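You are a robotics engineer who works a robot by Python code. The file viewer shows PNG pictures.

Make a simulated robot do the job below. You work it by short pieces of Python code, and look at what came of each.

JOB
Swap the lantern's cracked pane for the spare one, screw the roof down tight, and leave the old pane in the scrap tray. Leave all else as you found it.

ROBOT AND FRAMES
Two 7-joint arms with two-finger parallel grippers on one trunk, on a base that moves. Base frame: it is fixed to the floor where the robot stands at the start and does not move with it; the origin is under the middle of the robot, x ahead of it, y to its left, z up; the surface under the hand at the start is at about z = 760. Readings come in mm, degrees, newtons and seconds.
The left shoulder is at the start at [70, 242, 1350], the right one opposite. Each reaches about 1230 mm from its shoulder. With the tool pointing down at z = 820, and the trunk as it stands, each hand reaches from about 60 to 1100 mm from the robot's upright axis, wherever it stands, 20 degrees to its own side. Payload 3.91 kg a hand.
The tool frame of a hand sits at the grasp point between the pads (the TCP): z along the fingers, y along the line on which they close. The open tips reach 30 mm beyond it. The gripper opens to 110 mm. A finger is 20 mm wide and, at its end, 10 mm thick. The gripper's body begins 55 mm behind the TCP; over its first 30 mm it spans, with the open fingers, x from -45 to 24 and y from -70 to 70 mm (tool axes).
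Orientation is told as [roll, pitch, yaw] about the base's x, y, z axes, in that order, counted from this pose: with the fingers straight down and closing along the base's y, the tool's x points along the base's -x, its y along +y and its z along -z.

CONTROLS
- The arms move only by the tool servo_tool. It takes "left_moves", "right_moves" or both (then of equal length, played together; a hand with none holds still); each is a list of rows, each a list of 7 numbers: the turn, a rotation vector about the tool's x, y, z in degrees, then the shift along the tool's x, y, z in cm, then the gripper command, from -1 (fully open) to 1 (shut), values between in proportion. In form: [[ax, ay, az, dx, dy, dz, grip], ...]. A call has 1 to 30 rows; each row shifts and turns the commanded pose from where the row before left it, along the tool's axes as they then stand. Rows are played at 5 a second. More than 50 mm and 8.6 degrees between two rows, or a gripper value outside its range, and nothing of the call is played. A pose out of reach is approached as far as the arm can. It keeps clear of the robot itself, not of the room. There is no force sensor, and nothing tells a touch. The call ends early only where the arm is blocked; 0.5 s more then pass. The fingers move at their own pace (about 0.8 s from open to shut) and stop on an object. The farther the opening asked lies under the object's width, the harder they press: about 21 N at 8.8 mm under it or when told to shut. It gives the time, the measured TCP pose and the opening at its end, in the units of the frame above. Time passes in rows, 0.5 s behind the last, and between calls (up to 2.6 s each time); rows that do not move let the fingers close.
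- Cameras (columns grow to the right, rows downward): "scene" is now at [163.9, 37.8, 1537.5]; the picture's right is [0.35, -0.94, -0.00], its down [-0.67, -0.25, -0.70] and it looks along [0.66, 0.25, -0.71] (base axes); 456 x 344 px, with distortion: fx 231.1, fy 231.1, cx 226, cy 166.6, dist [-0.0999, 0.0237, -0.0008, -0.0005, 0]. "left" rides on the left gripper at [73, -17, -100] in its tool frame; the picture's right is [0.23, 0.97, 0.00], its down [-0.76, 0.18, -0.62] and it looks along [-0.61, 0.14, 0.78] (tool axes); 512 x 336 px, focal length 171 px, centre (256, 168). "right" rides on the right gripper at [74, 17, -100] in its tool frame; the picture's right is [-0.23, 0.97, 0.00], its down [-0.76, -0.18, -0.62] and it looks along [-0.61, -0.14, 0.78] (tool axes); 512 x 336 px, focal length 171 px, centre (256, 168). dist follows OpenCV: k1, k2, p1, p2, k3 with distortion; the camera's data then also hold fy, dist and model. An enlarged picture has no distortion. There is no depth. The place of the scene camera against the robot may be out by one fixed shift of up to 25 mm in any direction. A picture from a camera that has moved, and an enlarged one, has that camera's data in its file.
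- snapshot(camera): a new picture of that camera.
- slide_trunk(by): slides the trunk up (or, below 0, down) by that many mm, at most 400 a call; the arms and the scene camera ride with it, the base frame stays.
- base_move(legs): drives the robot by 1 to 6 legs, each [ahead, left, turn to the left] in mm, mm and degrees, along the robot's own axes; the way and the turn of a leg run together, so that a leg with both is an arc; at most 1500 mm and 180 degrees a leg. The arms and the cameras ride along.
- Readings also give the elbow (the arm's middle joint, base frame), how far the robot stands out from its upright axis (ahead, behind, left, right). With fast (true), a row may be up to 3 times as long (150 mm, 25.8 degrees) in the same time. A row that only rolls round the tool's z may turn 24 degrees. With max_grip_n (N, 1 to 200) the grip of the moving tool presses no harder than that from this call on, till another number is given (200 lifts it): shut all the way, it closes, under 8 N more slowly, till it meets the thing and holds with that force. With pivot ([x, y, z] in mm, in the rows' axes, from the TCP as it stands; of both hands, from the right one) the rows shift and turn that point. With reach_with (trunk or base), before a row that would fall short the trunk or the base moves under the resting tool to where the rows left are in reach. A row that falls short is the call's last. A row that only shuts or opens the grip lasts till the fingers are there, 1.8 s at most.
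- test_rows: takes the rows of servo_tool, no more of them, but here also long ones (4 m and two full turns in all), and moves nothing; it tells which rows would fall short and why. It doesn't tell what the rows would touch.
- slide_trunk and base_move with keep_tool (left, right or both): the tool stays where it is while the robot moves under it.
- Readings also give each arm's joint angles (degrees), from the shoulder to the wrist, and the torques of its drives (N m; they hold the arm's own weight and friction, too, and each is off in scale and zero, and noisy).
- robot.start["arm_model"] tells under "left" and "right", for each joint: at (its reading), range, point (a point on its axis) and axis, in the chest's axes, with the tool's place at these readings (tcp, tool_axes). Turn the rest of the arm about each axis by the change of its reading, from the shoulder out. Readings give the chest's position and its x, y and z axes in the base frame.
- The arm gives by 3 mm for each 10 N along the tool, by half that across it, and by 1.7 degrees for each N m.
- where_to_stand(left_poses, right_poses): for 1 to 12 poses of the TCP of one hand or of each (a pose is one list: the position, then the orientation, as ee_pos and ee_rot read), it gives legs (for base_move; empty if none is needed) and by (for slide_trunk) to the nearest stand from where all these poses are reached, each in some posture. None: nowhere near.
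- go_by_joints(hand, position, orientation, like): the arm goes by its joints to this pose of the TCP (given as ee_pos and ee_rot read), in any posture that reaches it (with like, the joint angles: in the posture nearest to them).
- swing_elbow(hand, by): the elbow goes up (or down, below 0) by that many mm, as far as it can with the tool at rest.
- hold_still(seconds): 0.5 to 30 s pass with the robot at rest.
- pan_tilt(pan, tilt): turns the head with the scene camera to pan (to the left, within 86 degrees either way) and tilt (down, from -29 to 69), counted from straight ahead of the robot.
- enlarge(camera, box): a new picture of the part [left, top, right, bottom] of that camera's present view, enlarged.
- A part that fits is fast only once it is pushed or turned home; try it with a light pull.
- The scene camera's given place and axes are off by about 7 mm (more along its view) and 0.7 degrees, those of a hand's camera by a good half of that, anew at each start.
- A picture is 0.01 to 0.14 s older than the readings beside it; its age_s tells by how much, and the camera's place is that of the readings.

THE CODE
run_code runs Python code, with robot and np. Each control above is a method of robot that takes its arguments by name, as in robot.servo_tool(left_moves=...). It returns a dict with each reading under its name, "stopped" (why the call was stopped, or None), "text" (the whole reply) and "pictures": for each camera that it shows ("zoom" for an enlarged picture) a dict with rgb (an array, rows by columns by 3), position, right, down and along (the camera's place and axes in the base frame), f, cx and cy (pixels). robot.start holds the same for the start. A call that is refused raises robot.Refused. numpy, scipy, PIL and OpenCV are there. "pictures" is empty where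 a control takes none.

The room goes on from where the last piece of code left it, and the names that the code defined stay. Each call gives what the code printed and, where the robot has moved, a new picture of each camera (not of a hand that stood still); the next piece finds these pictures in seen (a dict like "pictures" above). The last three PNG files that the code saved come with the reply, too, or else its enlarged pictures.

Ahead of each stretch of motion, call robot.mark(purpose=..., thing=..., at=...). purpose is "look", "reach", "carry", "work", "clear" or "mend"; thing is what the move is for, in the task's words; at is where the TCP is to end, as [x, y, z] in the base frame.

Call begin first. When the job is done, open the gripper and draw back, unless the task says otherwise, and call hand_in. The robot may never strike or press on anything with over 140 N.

Request:
begin()

```text
The code runs in /workdir/runs/start0.
time: 0.0
left_ee_pos: [531.2, 601.4, 1200.3]
left_ee_rot: [0.1, 0.1, -0.1]
left_width: 109.9
left_joint angles: [98.0, -18.5, 91.9, 121.5, 83.7, 86.8, 77.3]
left_joint torques: [53.81, -2.59, -16.79, -1.66, 0.33, -0.35, -0.06]
left_elbow: [588.7, 107.2, 1421.2]
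right_ee_pos: [633.7, 103.2, 1124.3]
right_ee_rot: [0.0, 0.0, -0.1]
right_width: 110.1
right_joint angles: [64.7, 16.0, -66.2, 111.2, -108.9, 112.9, -93.9]
right_joint torques: [39.35, -0.78, 15.46, 3.6, -0.55, -0.55, 0.12]
right_elbow: [555.3, -361.7, 1138.0]
trunk travel left (down, up): [-795.0, 145.0]
robot x, y, heading: [0.3, 2.1, 0.1]
stands out: [686.0, 270.0, 671.0, 440.0]
chest position: [13.1, 1.1, 1350.1]
chest axes: [[0.9999, 0.0, -0.0103], [0.0, 1.0, -0.0009], [0.0103, 0.0009, 0.9999]]
head pan, tilt: [20.4, 45.0]
at 0 s; pictures: scene, right, left
```

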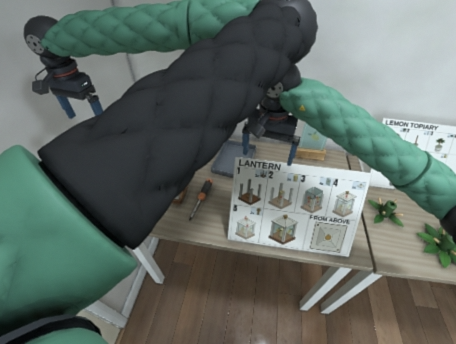

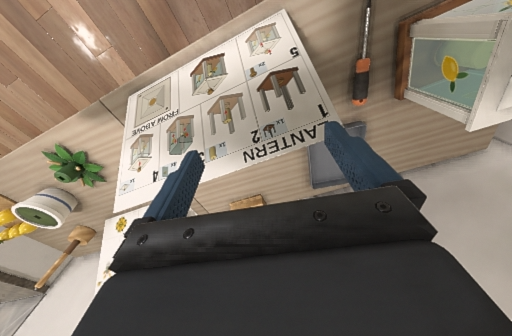

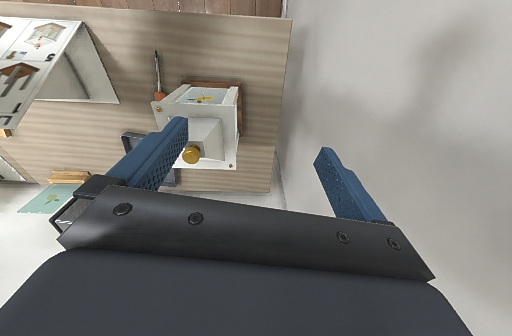

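```python
import numpy as np, json
from PIL import Image
print(robot.start.keys())
print(robot.start["arm_model"])
for k,v in robot.start["pictures"].items():
    print(k,{a:b for a,b in v.items() if a!='rgb'})
r=robot.enlarge(camera="scene",box=[220,145,380,265])
print(r['text'])
Image.fromarray(r['pictures']['zoom']['rgb']).save('a.png')
r=robot.enlarge(camera="right",box=[110,0,340,200])
Image.fromarray(r['pictures']['zoom']['rgb']).rotate(180).save('b.png')
r=robot.enlarge(camera="left",box=[120,40,270,190])
Image.fromarray(r['pictures']['zoom']['rgb']).save('c.png')
```

```text
dict_keys(['stopped', 'text', 'time', 'left_ee_pos', 'left_ee_rot', 'left_width', 'left_joint angles', 'left_joint torques', 'left_elbow', 'right_ee_pos', 'right_ee_rot', 'right_width', 'right_joint angles', 'right_joint torques', 'right_elbow', 'trunk travel left (down, up)', 'robot x, y, heading', 'stands out', 'chest position', 'chest axes', 'head pan, tilt', 'pictures', 'arm_model'])
{'left': {'at': [97.98, -18.54, 91.86, 121.48, 83.72, 86.76, 77.28], 'range': [[-66.0, 170.0], [-23.0, 147.0], [-147.0, 147.0], [2.0, 144.0], [-164.0, 164.0], [-115.0, 115.0], [-172.0, 172.0]], 'point': [[56.1, 154.7, 1.5], [56.1, 241.3, 1.6], [208.2, 189.7, 24.4], [575.0, 104.5, 78.4], [576.1, 268.4, 73.6], [502.2, 599.1, 53.3], [503.3, 599.2, -1.7]], 'axis': [[0.0, -1.0, -0.0009], [-0.149, -0.0009, 0.9888], [-0.9375, 0.318, -0.141], [-0.1387, 0.0299, 0.9899], [0.2176, -0.9742, 0.0599], [-0.9755, -0.2191, -0.0196], [-0.0199, -0.001, 0.9998]], 'slides': [False, False, False, False, False, False, False], 'tcp': [506.0, 599.3, -136.7], 'tool_axes': [[-0.9998, 0.0012, -0.0199], [0.0012, 1.0, 0.001], [0.0199, 0.001, -0.9998]]}, 'right': {'at': [64.75, 15.96, -66.16, 111.2, -108.87, 112.85, -93.86], 'range': [[-66.0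, 170.0], [-23.0, 147.0], [-147.0, 147.0], [2.0, 144.0], [-164.0, 164.0], [-115.0, 115.0], [-172.0, 172.0]], 'point': [[56.1, -157.1, 1.2], [56.1, -243.7, 1.1], [197.9, -288.3, -64.0], [543.4, -359.6, -206.2], [587.7, -210.5, -154.2], [606.1, 101.5, -21.6], [607.2, 101.5, -76.6]], 'axis': [[0.0, -1.0, -0.0009], [-0.4173, 0.0008, -0.9088], [0.8737, -0.2746, -0.4015], [0.2807, -0.3894, 0.8773], [0.0544, 0.919, 0.3905], [-0.9975, 0.0674, -0.0196], [0.0197, 0.0011, -0.9998]], 'slides': [False, False, False, False, False, False, False], 'tcp': [609.9, 101.7, -211.6], 'tool_axes': [[-0.9998, 0.0001, -0.0197], [0.0001, 1.0, 0.0011], [0.0197, 0.0011, -0.9998]]}}
scene {'position': array([ 163.9,   37.8, 1537.5]), 'right': array([ 0.3481, -0.9375, -0.0027]), 'down': array([-0.6704, -0.2469, -0.6997]), 'along': array([ 0.6553,  0.2454, -0.7144]), 'f': 231.1, 'cx': 226.0, 'cy': 166.6, 'fy': 231.1, 'dist': array([-0.0999,  0.0237, -0.0008, -0.0005,  0.    ]), 'model': 'radial', 'age_s': 0.019}
right {'position': array([ 560.8,  121. , 1223.5]), 'right': array([ 0.226 ,  0.9741, -0.001 ]), 'down': array([ 0.7621, -0.1761,  0.623 ]), 'along': array([ 0.6068, -0.1415, -0.7821]), 'f': 170.8, 'cx': 256.0, 'cy': 168.0, 'age_s': 0.031}
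left {'position': array([ 456.7,  584.6, 1303. ]), 'right': array([-2.255e-01,  9.742e-01, -7.000e-04]), 'down': array([0.7625, 0.177 , 0.6223]), 'along': array([ 0.6064,  0.1398, -0.7828]), 'f': 170.8, 'cx': 256.0, 'cy': 168.0, 'age_s': 0.046}
2.68 times; it has an f, cx and cy of its own
at 0 s; pictures: a.png, b.png, c.png
```

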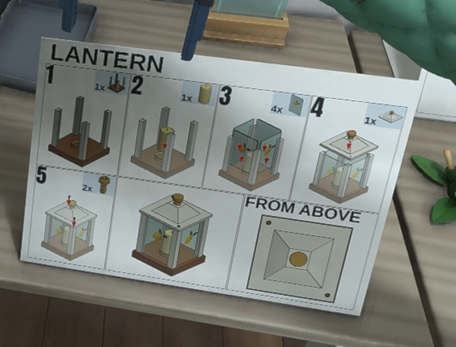

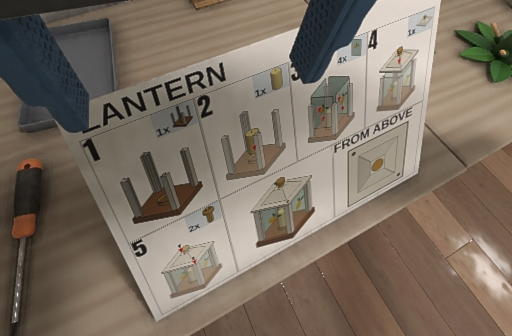

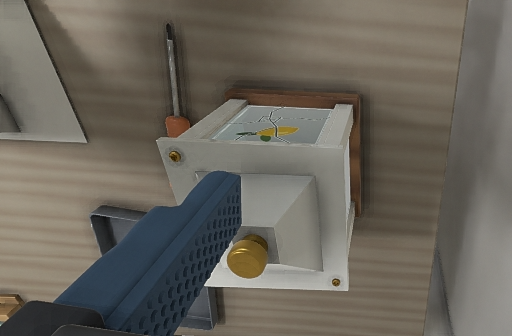

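```python
def zoom(cam,box,name=None,rot=0,scale=1):
    r=robot.enlarge(camera=cam,box=box)
    p=r['pictures']['zoom']
    if name:
        im=Image.fromarray(p['rgb'])
        if scale!=1: im=im.resize((int(im.width*scale),int(im.height*scale)),Image.LANCZOS)
        im.rotate(rot).save(name)
    return p
z1=zoom('left',[140,72,250,144],'a.png',scale=2)
z2=zoom('left',[165,125,250,181],'b.png',scale=2)
z3=zoom('right',[340,0,512,140],'c.png',scale=2)
for z in (z1,z2,z3): print({a:b for a,b in z.items() if a!='rgb'},z['rgb'].shape)
```

```text
{'position': array([ 456.7,  584.6, 1303. ]), 'right': array([-2.255e-01,  9.742e-01, -7.000e-04]), 'down': array([0.7625, 0.177 , 0.6223]), 'along': array([ 0.6064,  0.1398, -0.7828]), 'f': 795.1, 'cx': 539.9, 'cy': 447.3, 'age_s': 0.046} (336, 512, 3)
{'position': array([ 456.7,  584.6, 1303. ]), 'right': array([-2.255e-01,  9.742e-01, -7.000e-04]), 'down': array([0.7625, 0.177 , 0.6223]), 'along': array([ 0.6064,  0.1398, -0.7828]), 'f': 1025.0, 'cx': 547.0, 'cy': 258.0, 'age_s': 0.046} (336, 512, 3)
{'position': array([ 560.8,  121. , 1223.5]), 'right': array([ 0.226 ,  0.9741, -0.001 ]), 'down': array([ 0.7621, -0.1761,  0.623 ]), 'along': array([ 0.6068, -0.1415, -0.7821]), 'f': 410.0, 'cx': -102.4, 'cy': 403.2, 'age_s': 0.031} (336, 512, 3)
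at 0 s; pictures: a.png, b.png, c.png
```

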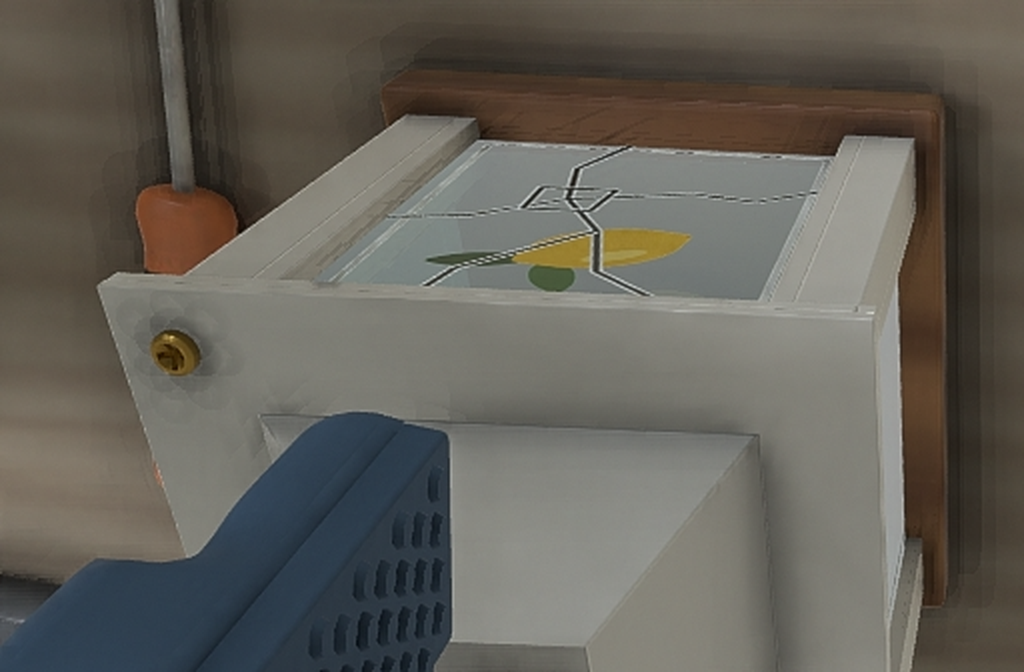

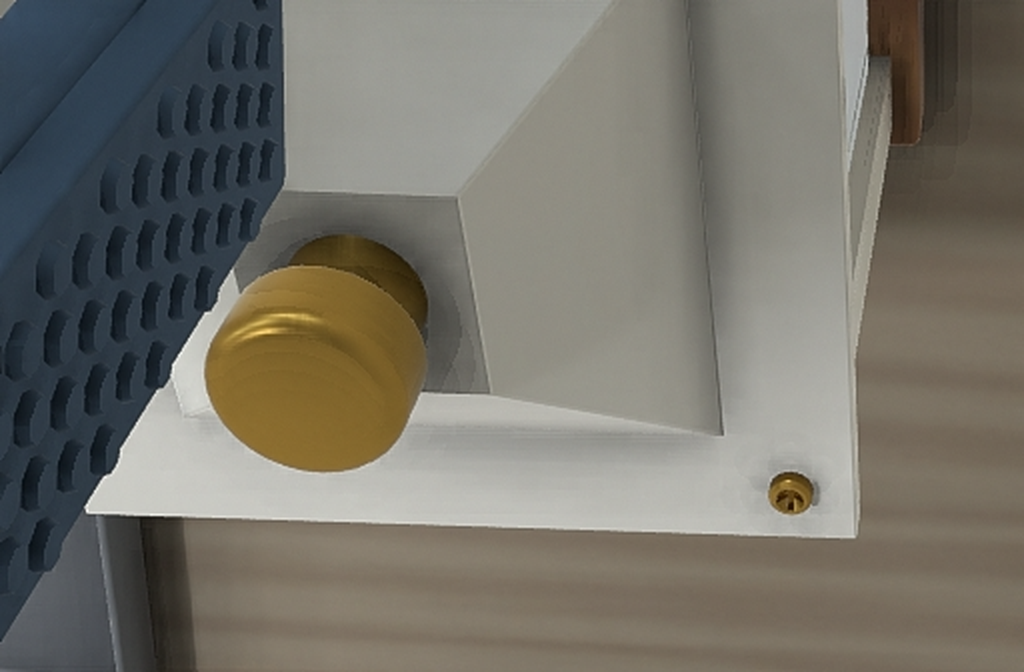

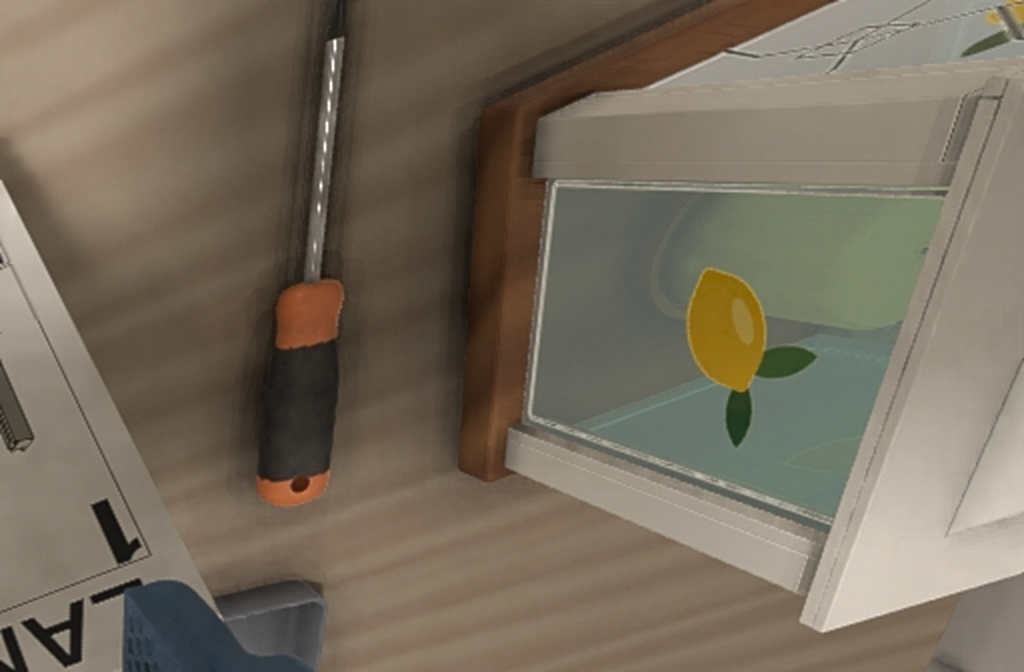

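```python
z4=zoom('scene',[228,165,304,245],'a.png',scale=2)
z5=zoom('scene',[290,170,370,260],'b.png',scale=2)
z6=zoom('left',[0,120,180,240],'c.png',scale=2)
```

```text
at 0 s; pictures: a.png, b.png, c.png
```

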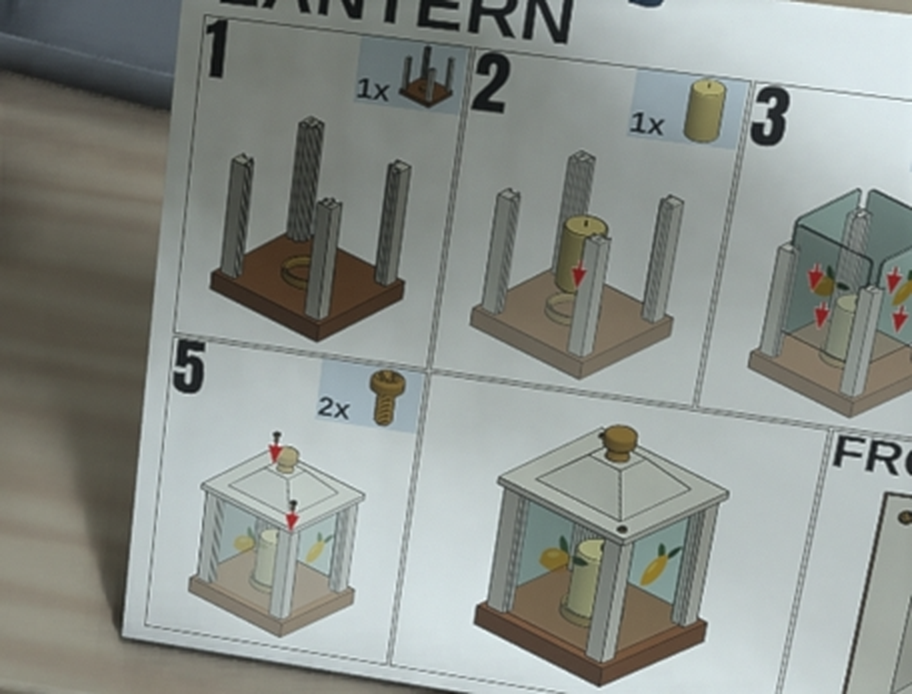

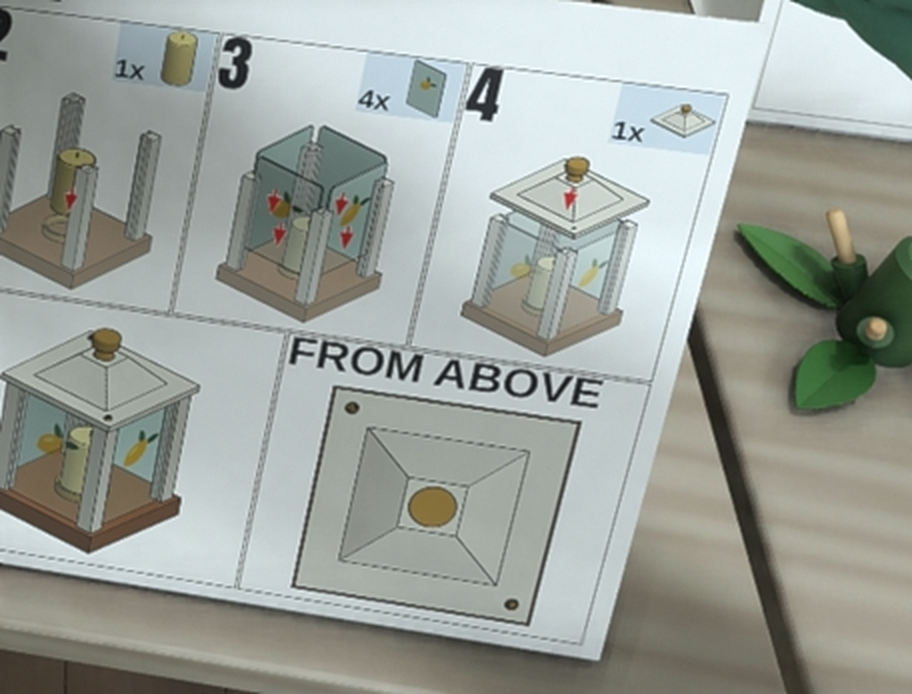

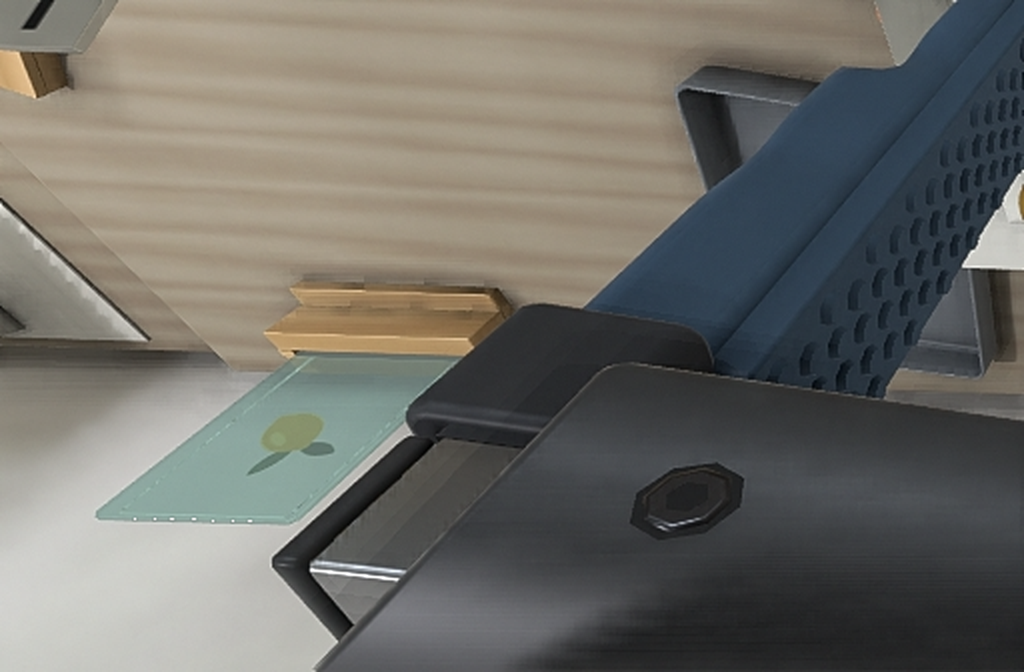

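```python
import cv2
from scipy.spatial.transform import Rotation as Rot
from scipy.optimize import least_squares
np.set_printoptions(precision=1,suppress=True,linewidth=150)
def ray(p,u,v):
    x=(u-p['cx'])/p['f']; y=(v-p['cy'])/p.get('fy',p['f'])
    if 'dist' in p and p['dist'] is not None and np.any(p['dist']):
        K=np.array([[p['f'],0,p['cx']],[0,p.get('fy',p['f']),p['cy']],[0,0,1]])
        x,y=cv2.undistortPoints(np.array([[[u,v]]],float),K,np.array(p['dist']))[0,0]
    d=x*np.array(p['right'])+y*np.array(p['down'])+np.array(p['along'])
    return np.array(p['position'],float),d/np.linalg.norm(d)
def onz(p,u,v,z):
    o,d=ray(p,u,v); return o+d*(z-o[2])/d[2]
def tri(*rs):
    A=np.zeros((3,3));b=np.zeros(3)
    for o,d in rs:
        M=np.eye(3)-np.outer(d,d);A+=M;b+=M@o
    X=np.linalg.solve(A,b)
    return X,np.array([np.linalg.norm(np.cross(X-o,d)) for o,d in rs])
def proj(p,X):
    X=np.asarray(X,float)-p['position']
    x=X@p['right'];y=X@p['down'];z=X@p['along']
    x,y=x/z,y/z
    if 'dist' in p:
        k1,k2,p1,p2,k3=p['dist'];r2=x*x+y*y;c=1+k1*r2+k2*r2*r2
        x,y=x*c+2*p1*x*y+p2*(r2+2*x*x),y*c+p1*(r2+2*y*y)+2*p2*x*y
    return np.stack([p['cx']+p['f']*x,p['cy']+p['f']*y],-1)
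S0=robot.start['pictures']
# base corner near-right bottom/top, roof corners
print('base front right top',tri(ray(z1,385/2,93/2),ray(z3,512/2,107/2)))
print('roof front right top',tri(ray(z1,100/2,288/2),ray(z3,1012/2,80/2)))
print('roof back right top',tri(ray(z2,88/2,513/2),ray(z3,822/2,631/2)))
print('driver ferrule',tri(ray(z1,183/2,190/2),ray(z3,313/2,280/2)))
for n,z,u,v in [('roofFR',z1,100,288),('roofFL',z1,876,320),('roofBL',z2,857,537),('roofBR',z2,88,513),('s1',z1,174,356),('s2',z2,791,497)]:
    print(n,[onz(z,u/2,v/2,h) for h in (940,960,980)])
for n,u,v in [('tbl front left',291,18),('tbl back left',272,192),('tbl front',100,12),('drv tip',156,51)]:
    print(n,onz(S0['left'],u,v,760))
za=zoom('scene',[150,160,240,230],'a.png',scale=2)
zb=zoom('scene',[200,100,350,200],'b.png',scale=2)
zc=zoom('right',[160,110,400,240],'c.png',scale=2)
```

```text
base front right top (array([610.3, 407.5, 784.8]), array([2., 2.]))
roof front right top (array([611.4, 407.3, 960.7]), array([2., 2.]))
roof back right top (array([767.1, 437.8, 963.3]), array([0., 0.]))
driver ferrule (array([656.4, 341.9, 776.6]), array([2.7, 2.7]))
roofFR [array([618.5, 396.7, 940. ]), array([609.6, 407. , 960. ]), array([600.7, 417.4, 980. ])]
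roofFL [array([586.3, 566.9, 940. ]), array([579.2, 567.9, 960. ]), array([572. , 568.9, 980. ])]
roofBL [array([756.1, 598.2, 940. ]), array([739.6, 597.4, 960. ]), array([723.1, 596.7, 980. ])]
roofBR [array([788.5, 427.7, 940. ]), array([770.2, 436.4, 960. ]), array([751.9, 445. , 980. ])]
s1 [array([630.9, 411. , 940. ]), array([621.3, 420.5, 960. ]), array([611.7, 430.1, 980. ])]
s2 [array([748. , 581.9, 940. ]), array([731.9, 582.1, 960. ]), array([715.9, 582.2, 980. ])]
tbl front left [412.  659.7 760. ]
tbl back left [997.4 784.4 760. ]
tbl front [503.3 218.1 760. ]
drv tip [553.8 336.7 760. ]
at 0 s; pictures: a.png, b.png, c.png
```

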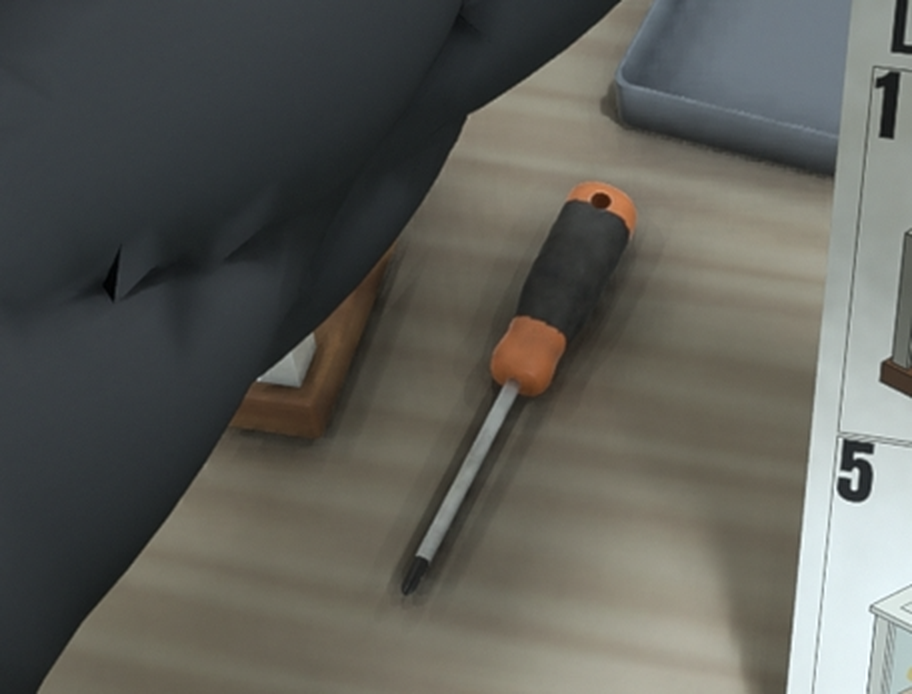

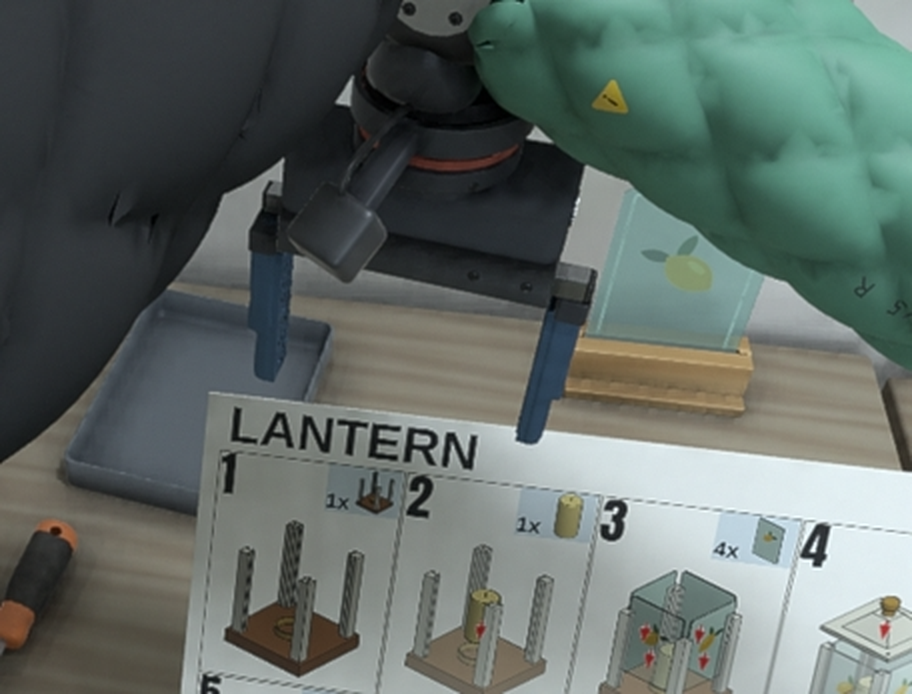

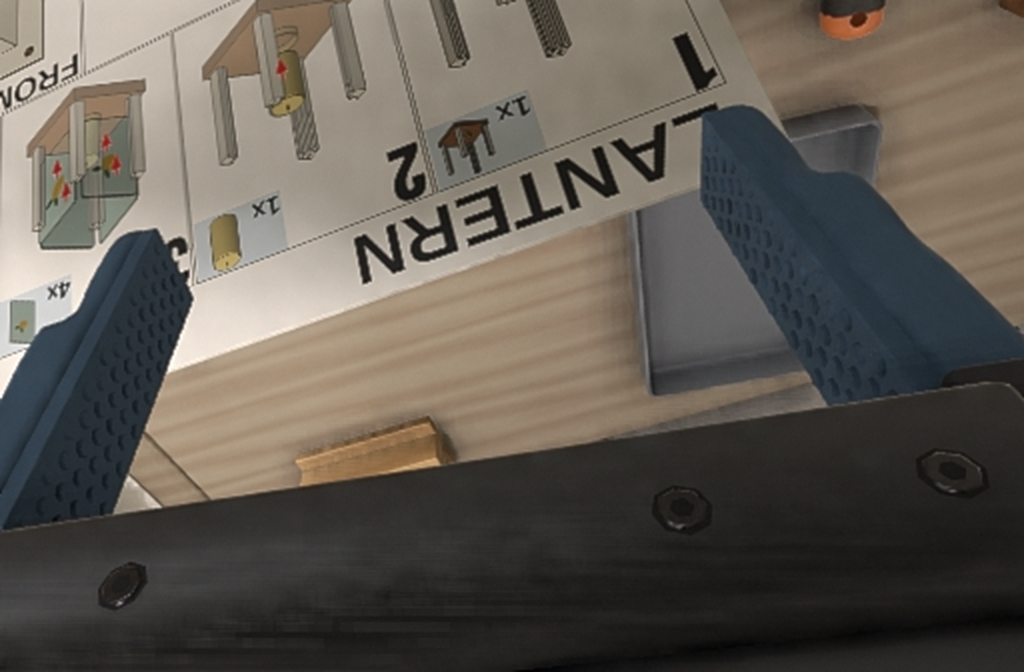

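```python
zd=zoom('left',[230,0,400,220],'a.png',scale=2)
ze=zoom('scene',[0,170,230,344],'b.png',scale=2)
print('card TL',tri(ray(zb,209/2,393/2),ray(S0['left'],82,22)))
print('card BL', onz(S0['scene'],228,238,760), onz(S0['right'],286,9,760), onz(S0['left'],119,103,760))
print('card BR', onz(S0['scene'],347,256,760))
print('tray FL',tri(ray(zb,66/2,458/2),ray(zc,877/2,112/2),ray(z6,680/2,88/2)))
print('tray BL',tri(ray(zb,165/2,293/2),ray(z6,985/2,375/2)))
print('tray BR',tri(ray(zb,329/2,324/2),ray(zc,652/2,392/2)))
print('holder FR',tri(ray(zb,745/2,408/2),ray(z6,293/2,290/2)))
print('pane TL',tri(ray(zb,630/2,188/2),ray(z6,290/2,523/2)))
print('pane low R',tri(ray(zb,738/2,351/2),ray(z6,297/2,353/2)))
print('drv tip',tri(ray(za,408/2,592/2),ray(S0['left'],156,51)))
print('drv ferr',tri(ray(za,513/2,383/2),ray(z1,183/2,190/2),ray(z3,313/2,280/2)))
print('drv hole',tri(ray(za,601/2,200/2),ray(z3,301/2,485/2)))
```

```text
card TL (array([580.6, 250.4, 999. ]), array([109.7, 109.7]))
card BL [538.2 171.2 760. ] [539.4 186.8 760. ] [721.6 206.8 760. ]
card BR [ 611.2 -248.1  760. ]
tray FL (array([732.5, 300.2, 907.2]), array([15.9, 10.7,  5.9]))
tray BL (array([1055.9,  361. ,  766.7]), array([0.1, 0.1]))
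tray BR (array([909. , 188.1, 902. ]), array([6.1, 6.1]))
holder FR (array([1087.5, -134.8,  760.3]), array([0.3, 0.3]))
pane TL (array([1100.3,    1.3,  935.5]), array([0.4, 0.4]))
pane low R (array([1116.7, -117.8,  793.4]), array([0.2, 0.2]))
drv tip (array([555.2, 335.7, 759.4]), array([1.4, 1.4]))
drv ferr (array([657.2, 339.4, 771.8]), array([4.8, 1.7, 5.6]))
drv hole (array([743.4, 334.3, 798.6]), array([4.9, 4.9]))
at 0 s; pictures: a.png, b.png
```

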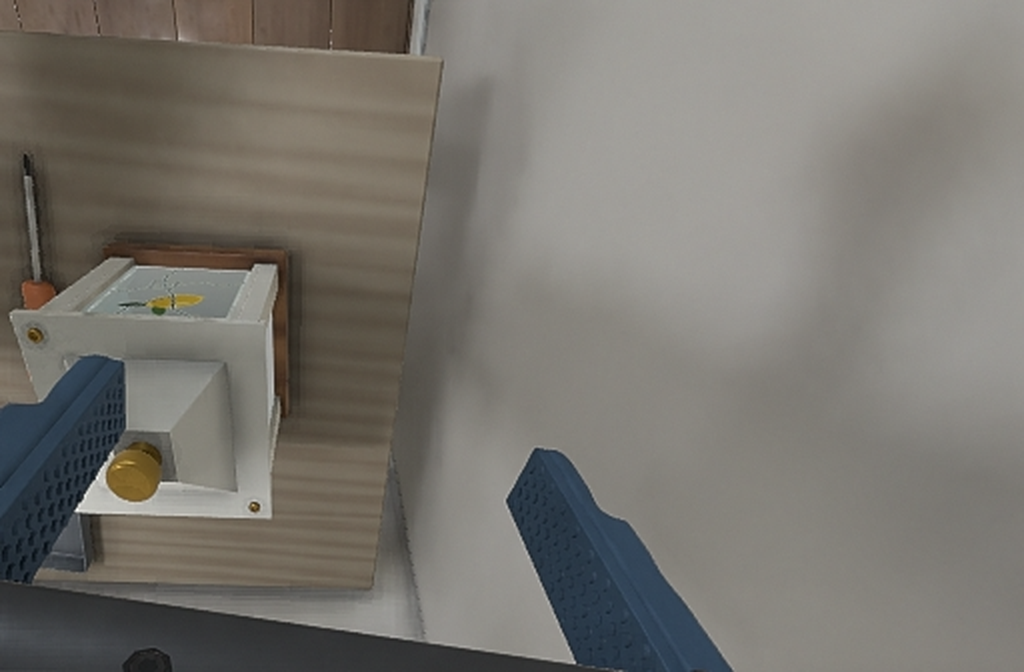

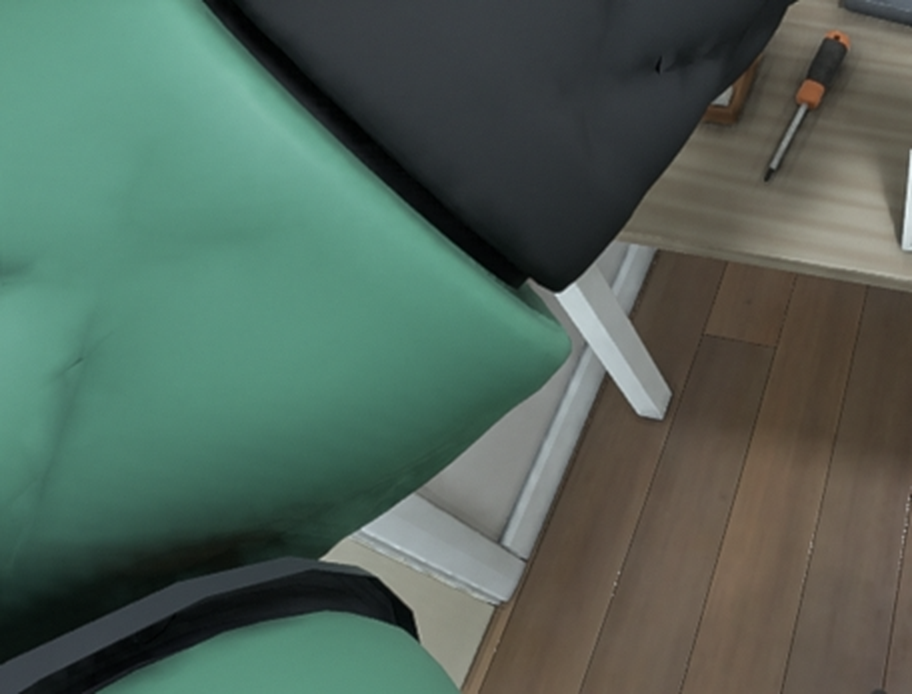

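```python
print('wall floor',onz(ze,655/2,252/2,0),onz(ze,508/2,603/2,0),onz(ze,478/2,690/2,0),onz(zd,408/2,50/2,0),onz(zd,413/2,2/2,0))
print('leg',onz(ze,662/2,420/2,0))
print('tray FL',onz(zb,66/2,458/2,785),onz(zc,877/2,112/2,785),onz(z6,680/2,88/2,785))
print('tray BL',onz(zb,165/2,293/2,785),onz(z6,985/2,375/2,785))
print('tray BR',onz(zb,329/2,324/2,785),onz(zc,652/2,392/2,785))
print('card top L', [onz(zb,209/2,393/2,h) for h in (950,1000,1050)])
print(tri(ray(zb,209/2,393/2),ray(S0['right'],336,116)))
AM=robot.start['arm_model']
def fk_chest(side,q):
    m=AM[side]; R=np.eye(3); t=np.zeros(3); pts=[]
    for i in range(7):
        a=np.array(m['axis'][i]);a/=np.linalg.norm(a);p=np.array(m['point'][i])
        pts.append(R@p+t)
        Ri=Rot.from_rotvec(a*np.radians(q[i]-m['at'][i])).as_matrix()
        t=t+R@(p-Ri@p); R=R@Ri
    T=np.array(m['tool_axes']).T
    return R@np.array(m['tcp'])+t,R@T,np.array(pts)
R0=np.diag([-1.,1,-1])
def e2R(e): return Rot.from_euler('xyz',e,degrees=True).as_matrix()@R0
def R2e(R): return Rot.from_matrix(R@R0.T).as_euler('xyz',degrees=True)
st=robot.start
C=np.array(st['chest axes']).T; c=np.array(st['chest position'])
for s in('left','right'):
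    p,R,pts=fk_chest(s,st[s+'_joint angles'])
    print(s,C@p+c,R2e(C@R),(C@pts.T).T+c)
    print(np.linalg.norm(np.diff(pts,axis=0),axis=1))
    print(fk_chest(s,[0,0,0,0,0,0,0]))
zf=zoom('left',[0,0,150,130],'a.png',scale=2)
zg=zoom('right',[0,0,512,336],'b.png',scale=2)
```

```text
wall floor [716.9 761.2   0. ] [149.9 664.    0. ] [ 52.5 638.2  -0. ] [355.8 706.5   0. ] [292.3 695.    0. ]
leg [453.  582.3   0. ]
tray FL [820.8 356.3 785. ] [814.4 366.  785. ] [825.1 204.  785. ]
tray BL [1034.9  353.4  785. ] [1035.3  368.7  785. ]
tray BR [1044.   208.3  785. ] [1038.  221.  785.]
card top L [array([760.3, 224.2, 950. ]), array([ 709.5,  208.3, 1000. ]), array([ 658.8,  192.4, 1050. ])]
(array([ 638.5,  183.2, 1068.3]), array([3.3, 3.3]))
left [ 517.2  600.3 1207.4] [-0.1 -0.5  0. ] [[  69.2  155.8 1350.9]
 [  69.2  242.4 1350.9]
 [ 221.6  190.9 1372.2]
 [ 588.9  106.  1422.6]
 [ 589.8  269.9 1417.6]
 [ 515.4  600.5 1397.4]
 [ 515.9  600.5 1342.4]]
[ 86.6 162.2 380.4 164.  339.5  55. ]
(array([   68.7,   242.5, -1228.4]), array([[-1.,  0.,  0.],
       [ 0.,  1.,  0.],
       [-0.,  0., -1.]]), array([[   56.1,   154.7,     1.5],
       [   56.1,   241.3,     1.6],
       [   57.7,   241.4,  -160.6],
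       [   98.8,   241.8,  -538.8],
       [   63.3,   242. ,  -698.9],
       [   66.8,   242.3, -1038.4],
       [   67.3,   242.4, -1093.4]]))
right [ 620.7  102.  1131.2] [-0.1 -0.5  0. ] [[  69.2 -156.  1350.9]
 [  69.2 -242.6 1350.8]
 [ 210.2 -287.4 1284.2]
 [ 554.1 -359.  1138.2]
 [ 599.  -209.9 1189.5]
 [ 619.   102.4 1321.3]
 [ 619.5  102.2 1266.3]]
[ 86.6 162.3 380.4 164.  339.5  55. ]
(array([   68.7,  -242.7, -1228.9]), array([[-1.,  0.,  0.],
       [-0.,  1.,  0.],
       [-0.,  0., -1.]]), array([[   56.1,  -157.1,     1.2],
       [   56.1,  -243.7,     1.1],
       [   57.8,  -243.6,  -161.2],
       [   98.8,  -243.3,  -539.3],
       [   63.2,  -243.1,  -699.4],
       [   66.7,  -242.9, -1038.9],
       [   67.3,  -242.8, -1093.9]]))
at 0 s; pictures: a.png, b.png
```

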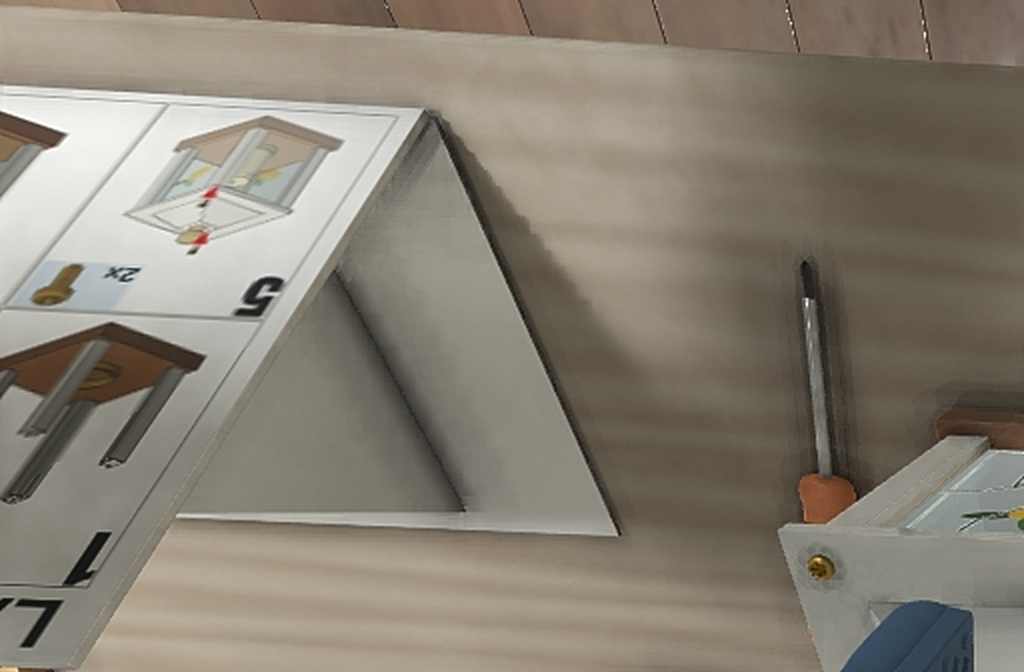

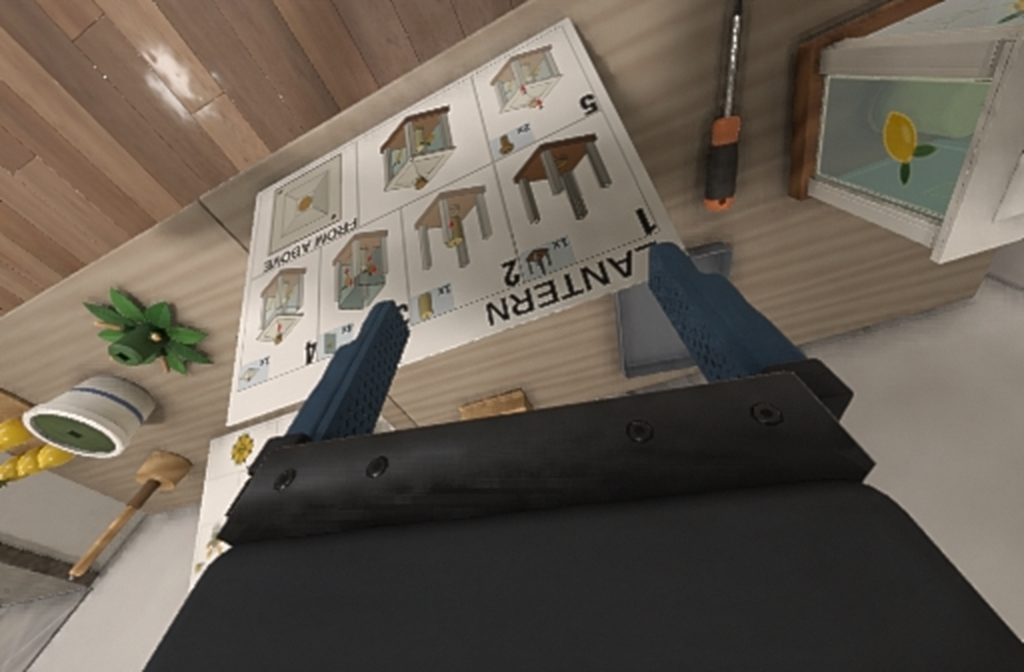

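```python
TH=np.radians(11.0)
U=np.array([np.cos(TH),np.sin(TH),0]);V=np.array([-np.sin(TH),np.cos(TH),0]);Z=np.array([0,0,1.])
def W(u,v,z): return u*U+v*V+z*Z
def uv(P): P=np.asarray(P,float); return np.stack([P@U,P@V,P@Z],-1)
def Rz(a): return Rot.from_euler('z',a,degrees=True).as_matrix()
def Ry(a): return Rot.from_euler('y',a,degrees=True).as_matrix()
def Rx(a): return Rot.from_euler('x',a,degrees=True).as_matrix()
def chest_of(bx,by,h,zc):
    Rc=Rz(h)@Ry(1.14); return np.array([bx,by,0])+Rz(h)@np.array([27*zc/1350,0,0])+zc*Z-3*Z,Rc
def fk(side,q,ch):
    p,R,pts=fk_chest(side,q); c,Rc=ch
    return Rc@p+c,Rc@R,pts@Rc.T+c
def swivel(pts):
    s,e,w=pts[1],pts[3],pts[5]; n=(w-s)/np.linalg.norm(w-s)
    d=-Z-(-Z@n)*n; d/=np.linalg.norm(d); l=np.cross(n,d)
    x=e-s; return np.degrees(np.arctan2(x@l,x@d))  # 0 = hanging, + = to the left
def ik(side,P,R,ch,sw,q0=None):
    lo,hi=np.array(AM[side]['range']).T
    sg=1 if side=='left' else -1
    if q0 is None: q0=np.array([40,20,-sg*0,100,sg*90,90,0.])
    def f(q):
        p,Rq,pts=fk(side,q,ch)
        return np.r_[p-P,Rot.from_matrix(Rq@R.T).as_rotvec()*300,((swivel(pts)-sw+180)%360-180)*3]
    s=least_squares(f,np.clip(q0,lo+.1,hi-.1),bounds=(lo,hi),max_nfev=60)
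    return s.x,np.linalg.norm(s.fun),fk(side,s.x,ch)[2]
ch0=chest_of(0,2,0,1350)
for s in('left','right'):
    p,R,pts=fk(s,st[s+'_joint angles'],ch0); print(p,R2e(R),pts[3],swivel(pts))
r=robot.test_rows(left_moves=[[0,0,0,-15,-25,30,-1]])
print(r)
r=robot.where_to_stand(right_poses=[[732,582,1130,0,0,0],[621,420,1130,0,0,0]],left_poses=[[680,340,790,0,0,0],[1108,-58,930,0,0,-80],[610,490,1130,0,0,-80]])
print(r)
```

```text
[ 529.8  601.3 1200. ] [-0.  0.  0.] [ 603.5  106.9 1414.1] -95.63970700857026
[ 632.5  103.1 1122.4] [-0.  0.  0.] [ 565.9 -358.  1129.6] -60.786850900849416
{'stopped': None, 'text': 'left hand would fall short: row 1 (row 1: the arm would meet the other arm; short by 34.0 mm and 0.0 degrees; another posture of the arm reaches the last pose; with reach_with the robot looks for a place from which the rows are in reach)', 'left hand would fall short': 'row 1 (row 1: the arm would meet the other arm; short by 34.0 mm and 0.0 degrees; another posture of the arm reaches the last pose; with reach_with the robot looks for a place from which the rows are in reach)', 'pictures': {}}
{'stopped': None, 'text': 'legs: [[225.0, 75.0, 0.0], [0.0, 0.0, 15.0]]\nby: 0.0', 'legs': [[225.0, 75.0, 0.0], [0.0, 0.0, 15.0]], 'by': 0.0, 'pictures': {}}
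at 0 s; pictures: scene
```

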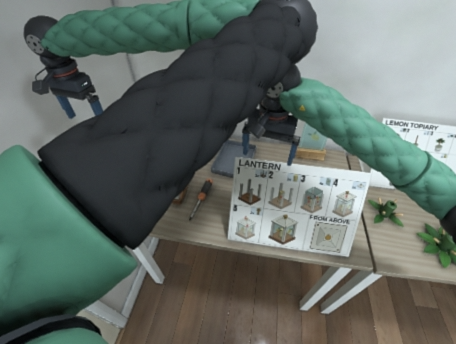

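```python
import time
def Rt(yaw=0,pitch=0,roll=0): # tool orientation, angles in the table frame
    return Rz(11+yaw)@Ry(pitch)@Rx(roll)@R0
def feas(side,P,R,ch,sws,mar=4,free7=False):
    lo,hi=np.array(AM[side]['range']).T; out=[]; q=None
    sg=1 if side=='left' else -1
    for sw in sws:
        best=None
        for q0 in ([q] if q is not None else [])+[np.array([40,30,-sg*40,90,sg*50,90,0.]),np.array([40,30,-sg*40,90,-sg*120,-90,0.]),np.array([40,30,-sg*40,90,sg*50,90,120.]),np.array([40,30,-sg*40,90,sg*50,90,-120.])]:
            x,e,pts=ik(side,P,R,ch,sw,q0)
            if e<1: best=(x,pts);break
        if best:
            q=best[0]; m=np.minimum(q-lo,hi-q).min()
            if m>=mar: out.append((sw,q,uv(best[1][3])))
    return out
def show(n,o):
    if not o: print(n,'NONE');return
    print(n,'sw',o[0][0],'..',o[-1][0],'q',o[0][1].round(0),'elbow',o[0][2].round(0),o[-1][2].round(0))
t0=time.time()
for (bu,bv,h) in [(130,-80,35),(170,-120,30)]:
    b=W(bu,bv,0); ch=chest_of(b[0],b[1],11+h,1480); print('---',bu,bv,h,b)
    sl=range(0,91,15); sr=range(0,-91,-15)
    show('L drv',feas('left',W(728,205,793),Rt(-11),ch,sl))
    show('L knob',feas('left',W(757,364,1060),Rt(0),ch,sl))
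    show('L park',feas('left',W(970,400,850),Rt(0),ch,sl))
    show('L pane hi-90',feas('left',W(690,364,1135),Rt(-90),ch,sl))
    show('L pane hi+90',feas('left',W(690,364,1135),Rt(90),ch,sl))
    show('R near',feas('right',W(690,294,1140),Rt(50),ch,sr))
    show('R far',feas('right',W(830,433,1140),Rt(50),ch,sr))
    print(time.time()-t0)
```

```text
--- 130 -80 35 [142.9 -53.7   0. ]
L drv sw 0 .. 90 q [ 13.  -7. -31.  83.   0. -97. -14.] elbow [229. 176. 962.] [ 398.  501. 1215.]
L knob sw 45 .. 90 q [  44.   18.  -51.   95.   45. -109.   19.] elbow [ 294.  495. 1114.] [ 338.  617. 1355.]
L park sw 0 .. 90 q [ 53. -17. -12.  22.   0. -77. -14.] elbow [ 508.  281. 1192.] [ 518.  350. 1250.]
L pane hi-90 sw 60 .. 90 q [  54.   29.  -61.  107. -118.  106.  121.] elbow [ 260.  589. 1201.] [ 287.  653. 1394.]
L pane hi+90 sw 60 .. 90 q [  54.   29.  -61.  107. -118.  106.  -59.] elbow [ 260.  589. 1201.] [ 287.  653. 1394.]
R near sw -60 .. -90 q [  54.   27.  -64.  112. -118.  107. -123.] elbow [ 801. -176. 1197.] [ 872. -168. 1396.]
R far sw -45 .. -90 q [  55.   12.  -50.   81. -132.  110. -146.] elbow [ 754.  -39. 1183.] [ 849.  -62. 1399.]
14.087841510772705
--- 170 -120 30 [189.8 -85.4   0. ]
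L drv sw 0 .. 90 q [  8.  -3. -23.  91.   0. -98. -18.] elbow [232. 145. 947.] [ 406.  512. 1213.]
L knob sw 45 .. 90 q [  38.   26.  -43.  102.   46. -111.   17.] elbow [ 294.  481. 1099.] [ 337.  615. 1354.]
L park sw 0 .. 90 q [ 42.  -8.  -9.  45.   0. -87. -18.] elbow [ 497.  250. 1102.] [ 516.  428. 1249.]
L pane hi-90 sw 60 .. 90 q [  47.   39.  -53.  114.   62. -107.  -60.] elbow [ 255.  573. 1192.] [ 281.  644. 1393.]
L pane hi+90 sw 60 .. 90 q [  47.   39.  -53.  114. -118.  107.  -60.] elbow [ 255.  573. 1192.] [ 280.  644. 1393.]
R near sw -60 .. -90 q [  58.   17.  -70.  107. -118.  107. -121.] elbow [ 820. -173. 1205.] [ 887. -161. 1397.]
R far sw -45 .. -90 q [  57.    2.  -55.   75. -133.  108. -145.] elbow [ 763.  -46. 1199.] [ 853.  -62. 1399.]
26.86158585548401
at 0 s; pictures: none, as the robot has not moved
```

```python
def ikq(side,P,R,ch,sw,q0):
    x,e,pts=ik(side,P,R,ch,sw,np.array(q0,float)); return x,e,pts
bu,bv,h=105,-175,35
b=W(bu,bv,0); chA=chest_of(b[0],b[1],11+h,1480); print(b)
for n,side,P,R,sws,q0 in [
 ('L drv','left',W(728,205,793),Rt(-11),(0,20,40),[20,0,-20,80,10,-90,0]),
 ('L knob tilt','left',W(747,374,1016),Rt(-40,-72)@Rz(180),(0,20,40),[20,0,-20,80,60,-60,120]),
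 ('L knob tilt','left',W(747,374,1016),Rt(-40,-72)@Rz(180),(0,20,40),[20,0,-20,80,60,-60,-120]),
 ('L knob top','left',W(757,364,1050),Rt(0),(20,30,40),[20,0,-20,80,30,-100,0]),
 ('L pane hi','left',W(690,364,1130),Rt(90),(40,45,50),[40,10,-40,90,45,-100,-90]),
 ('L pane hi','left',W(690,364,1130),Rt(-90),(40,45,50),[40,10,-40,90,45,-100,90]),
 ('L hand','left',W(600,200,1100),Rt(10,-90),(0,20,40),[20,0,-20,100,0,-10,0]),
 ('R hand','right',W(600,200,1155),Rt(10),(-55,-65,-75),[55,20,-60,100,-120,105,-90]),
 ('R near','right',W(690,294,1140),Rt(10),(-45,-55,-65),[55,20,-60,100,-120,105,-90]),
 ('R far','right',W(830,433,1140),Rt(10),(-35,-55,-65),[55,20,-60,100,-120,105,-90])]:
    for sw in sws:
        x,e,pts=ikq(side,P,R,chA,sw,q0); print(n,sw,x.round(0),round(e,1),uv(pts[3]).round(0))
ch1=chest_of(0,2,0,1480)
qs=np.array(st['left_joint angles'])
for P,R in [(W(600,215,1000),Rt(-11,-20)),(W(560,230,1080),Rt(-11,-35))]:
    x,e,pts=ikq('left',P,R,ch1,10,[15,8,0,110,0,-100,0]); print(x,e)
    for t in np.linspace(0,1,11):
        p,Rq,pts=fk('left',qs+(x-qs)*t,ch1); print(round(t,1),uv(p).round(0),uv(pts[5]).round(0),uv(pts[3]).round(0))
```

```text
[ 136.5 -151.7    0. ]
L drv 0 [ 17.  -7. -23.  77.   0. -95. -22.] 0.0 [237. 110. 975.]
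L drv 20 [ 23.   3. -39.  77.  16. -93.  -9.] 0.0 [228. 211. 990.]
L drv 40 [ 32.  11. -56.  77.  32. -88.   3.] 0.0 [ 240.  304. 1031.]
L knob tilt 0 [ 20.   0.   1.  85.  69. -82. 109.] 0.0 [212. 200. 981.]
L knob tilt 20 [ 22.  13. -14.  85.  82. -68. 112.] 0.0 [154. 295. 998.]
L knob tilt 40 [ 27.  25. -31.  85.  96. -54. 113.] 0.0 [ 119.  391. 1047.]
L knob tilt 0 [  27.   31.  -48.  102.   32.  -24. -172.] 231.8 [  79.  415. 1060.]
L knob tilt 20 [  33.   36.  -57.  101.   37.  -17. -172.] 194.0 [  83.  463. 1105.]
L knob tilt 40 [  42.   40.  -68.   99.   41.  -10. -172.] 157.9 [  94.  507. 1159.]
L knob top 20 [  36.    6.  -26.   86.   21. -115.   -6.] 1.6 [ 295.  298. 1058.]
L knob top 30 [  39.   11.  -34.   86.   31. -112.    0.] 0.0 [ 283.  348. 1081.]
L knob top 40 [  44.   16.  -43.   86.   40. -108.    6.] 0.0 [ 274.  394. 1112.]
L pane hi 40 [  92.   34. -116.  119.   49.  -66. -172.] 319.1 [ 261.  565. 1470.]
L pane hi 45 [  94.   34. -119.  119.   48.  -62. -172.] 309.9 [ 264.  564. 1491.]
L pane hi 50 [  97.   33. -123.  119.   48.  -59. -172.] 300.6 [ 269.  561. 1511.]
L pane hi 40 [  43.   22.  -40.   99.   47. -115.  -78.] 8.2 [ 232.  432. 1122.]
L pane hi 45 [  45.   24.  -43.   99.   49. -114.  -76.] 0.0 [ 232.  446. 1137.]
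L pane hi 50 [  48.   26.  -48.   99.   53. -111.  -74.] 0.0 [ 227.  468. 1160.]
L hand 0 [-12.   5. -20. 126.  11. -23. -10.] 0.0 [-48.  50. 942.]
L hand 20 [ -4.  20. -32. 126. -23. -25.  36.] 0.0 [-67. 202. 962.]
L hand 40 [  8.  33. -48. 126. -42. -35.  67.] 0.0 [ -48.  345. 1017.]
R hand -55 [  51.   23.  -62.  116. -120.  113.  -77.] 0.0 [ 752. -243. 1168.]
R hand -65 [  60.   26.  -71.  116. -114.  105.  -73.] 0.0 [ 791. -248. 1230.]
R hand -75 [  68.   28.  -81.  116. -108.   97.  -70.] 0.0 [ 820. -247. 1297.]
R near -45 [  49.   14.  -53.   98. -130.  115.  -94.] 0.0 [ 713. -170. 1143.]
R near -55 [  56.   18.  -61.   98. -122.  108.  -89.] 0.0 [ 753. -183. 1191.]
R near -65 [  63.   21.  -70.   98. -115.  102.  -85.] 0.0 [ 786. -190. 1246.]
R far -35 [  58.   -1.  -43.   62. -144.  108. -115.] 0.0 [ 681.  -29. 1208.]
R far -55 [  66.    5.  -61.   62. -125.  100. -108.] 0.0 [ 734.  -54. 1266.]
R far -65 [  70.    7.  -70.   62. -116.   95. -105.] 0.0 [ 754.  -61. 1301.]
[  -8.     7.1    6.8  130.5    9.7 -102.4   -0.5] 3.875078635193843e-13
0.0 [ 637.  489. 1330.] [ 637.  489. 1520.] [ 615.  -11. 1544.]
0.1 [ 571.  594. 1347.] [ 620.  508. 1509.] [ 629.   10. 1452.]
0.2 [ 528.  663. 1418.] [ 609.  513. 1504.] [ 625.   34. 1360.]
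0.3 [ 530.  680. 1511.] [ 605.  506. 1498.] [ 604.   61. 1269.]
0.4 [ 582.  645. 1588.] [ 609.  486. 1488.] [ 567.   90. 1184.]
0.5 [ 666.  569. 1612.] [ 617.  456. 1467.] [ 514.  122. 1108.]
0.6 [ 751.  469. 1564.] [ 624.  416. 1433.] [ 448.  156. 1043.]
0.7 [ 804.  370. 1449.] [ 626.  371. 1384.] [371. 191. 993.]
0.8 [ 799.  289. 1292.] [ 615.  322. 1323.] [285. 227. 958.]
0.9 [ 728.  237. 1131.] [ 586.  274. 1252.] [194. 264. 941.]
1.0 [ 600.  215. 1000.] [ 536.  227. 1179.] [101. 301. 942.]
[-13.7   5.4  11.6 142.8  12.3 -94.4  -2.6] 3.7709217715707414e-13
0.0 [ 637.  489. 1330.] [ 637.  489. 1520.] [ 615.  -11. 1544.]
0.1 [ 559.  589. 1338.] [ 610.  506. 1501.] [ 628.    9. 1447.]
0.2 [ 501.  654. 1400.] [ 588.  511. 1490.] [ 622.   32. 1349.]
0.3 [ 486.  672. 1488.] [ 574.  503. 1482.] [ 596.   58. 1254.]
0.4 [ 519.  642. 1566.] [ 566.  484. 1471.] [ 553.   87. 1166.]
0.5 [ 587.  574. 1599.] [ 563.  455. 1453.] [ 494.  119. 1089.]
0.6 [ 664.  485. 1569.] [ 559.  418. 1425.] [ 420.  153. 1024.]
0.7 [ 716.  393. 1479.] [ 551.  377. 1387.] [335. 188. 977.]
0.8 [ 722.  314. 1346.] [ 533.  333. 1340.] [242. 225. 947.]
0.9 [ 668.  259. 1203.] [ 501.  291. 1287.] [144. 262. 937.]
1.0 [ 560.  230. 1080.] [ 453.  251. 1236.] [ 47. 298. 947.]
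at 0 s; pictures: none, as the robot has not moved
```

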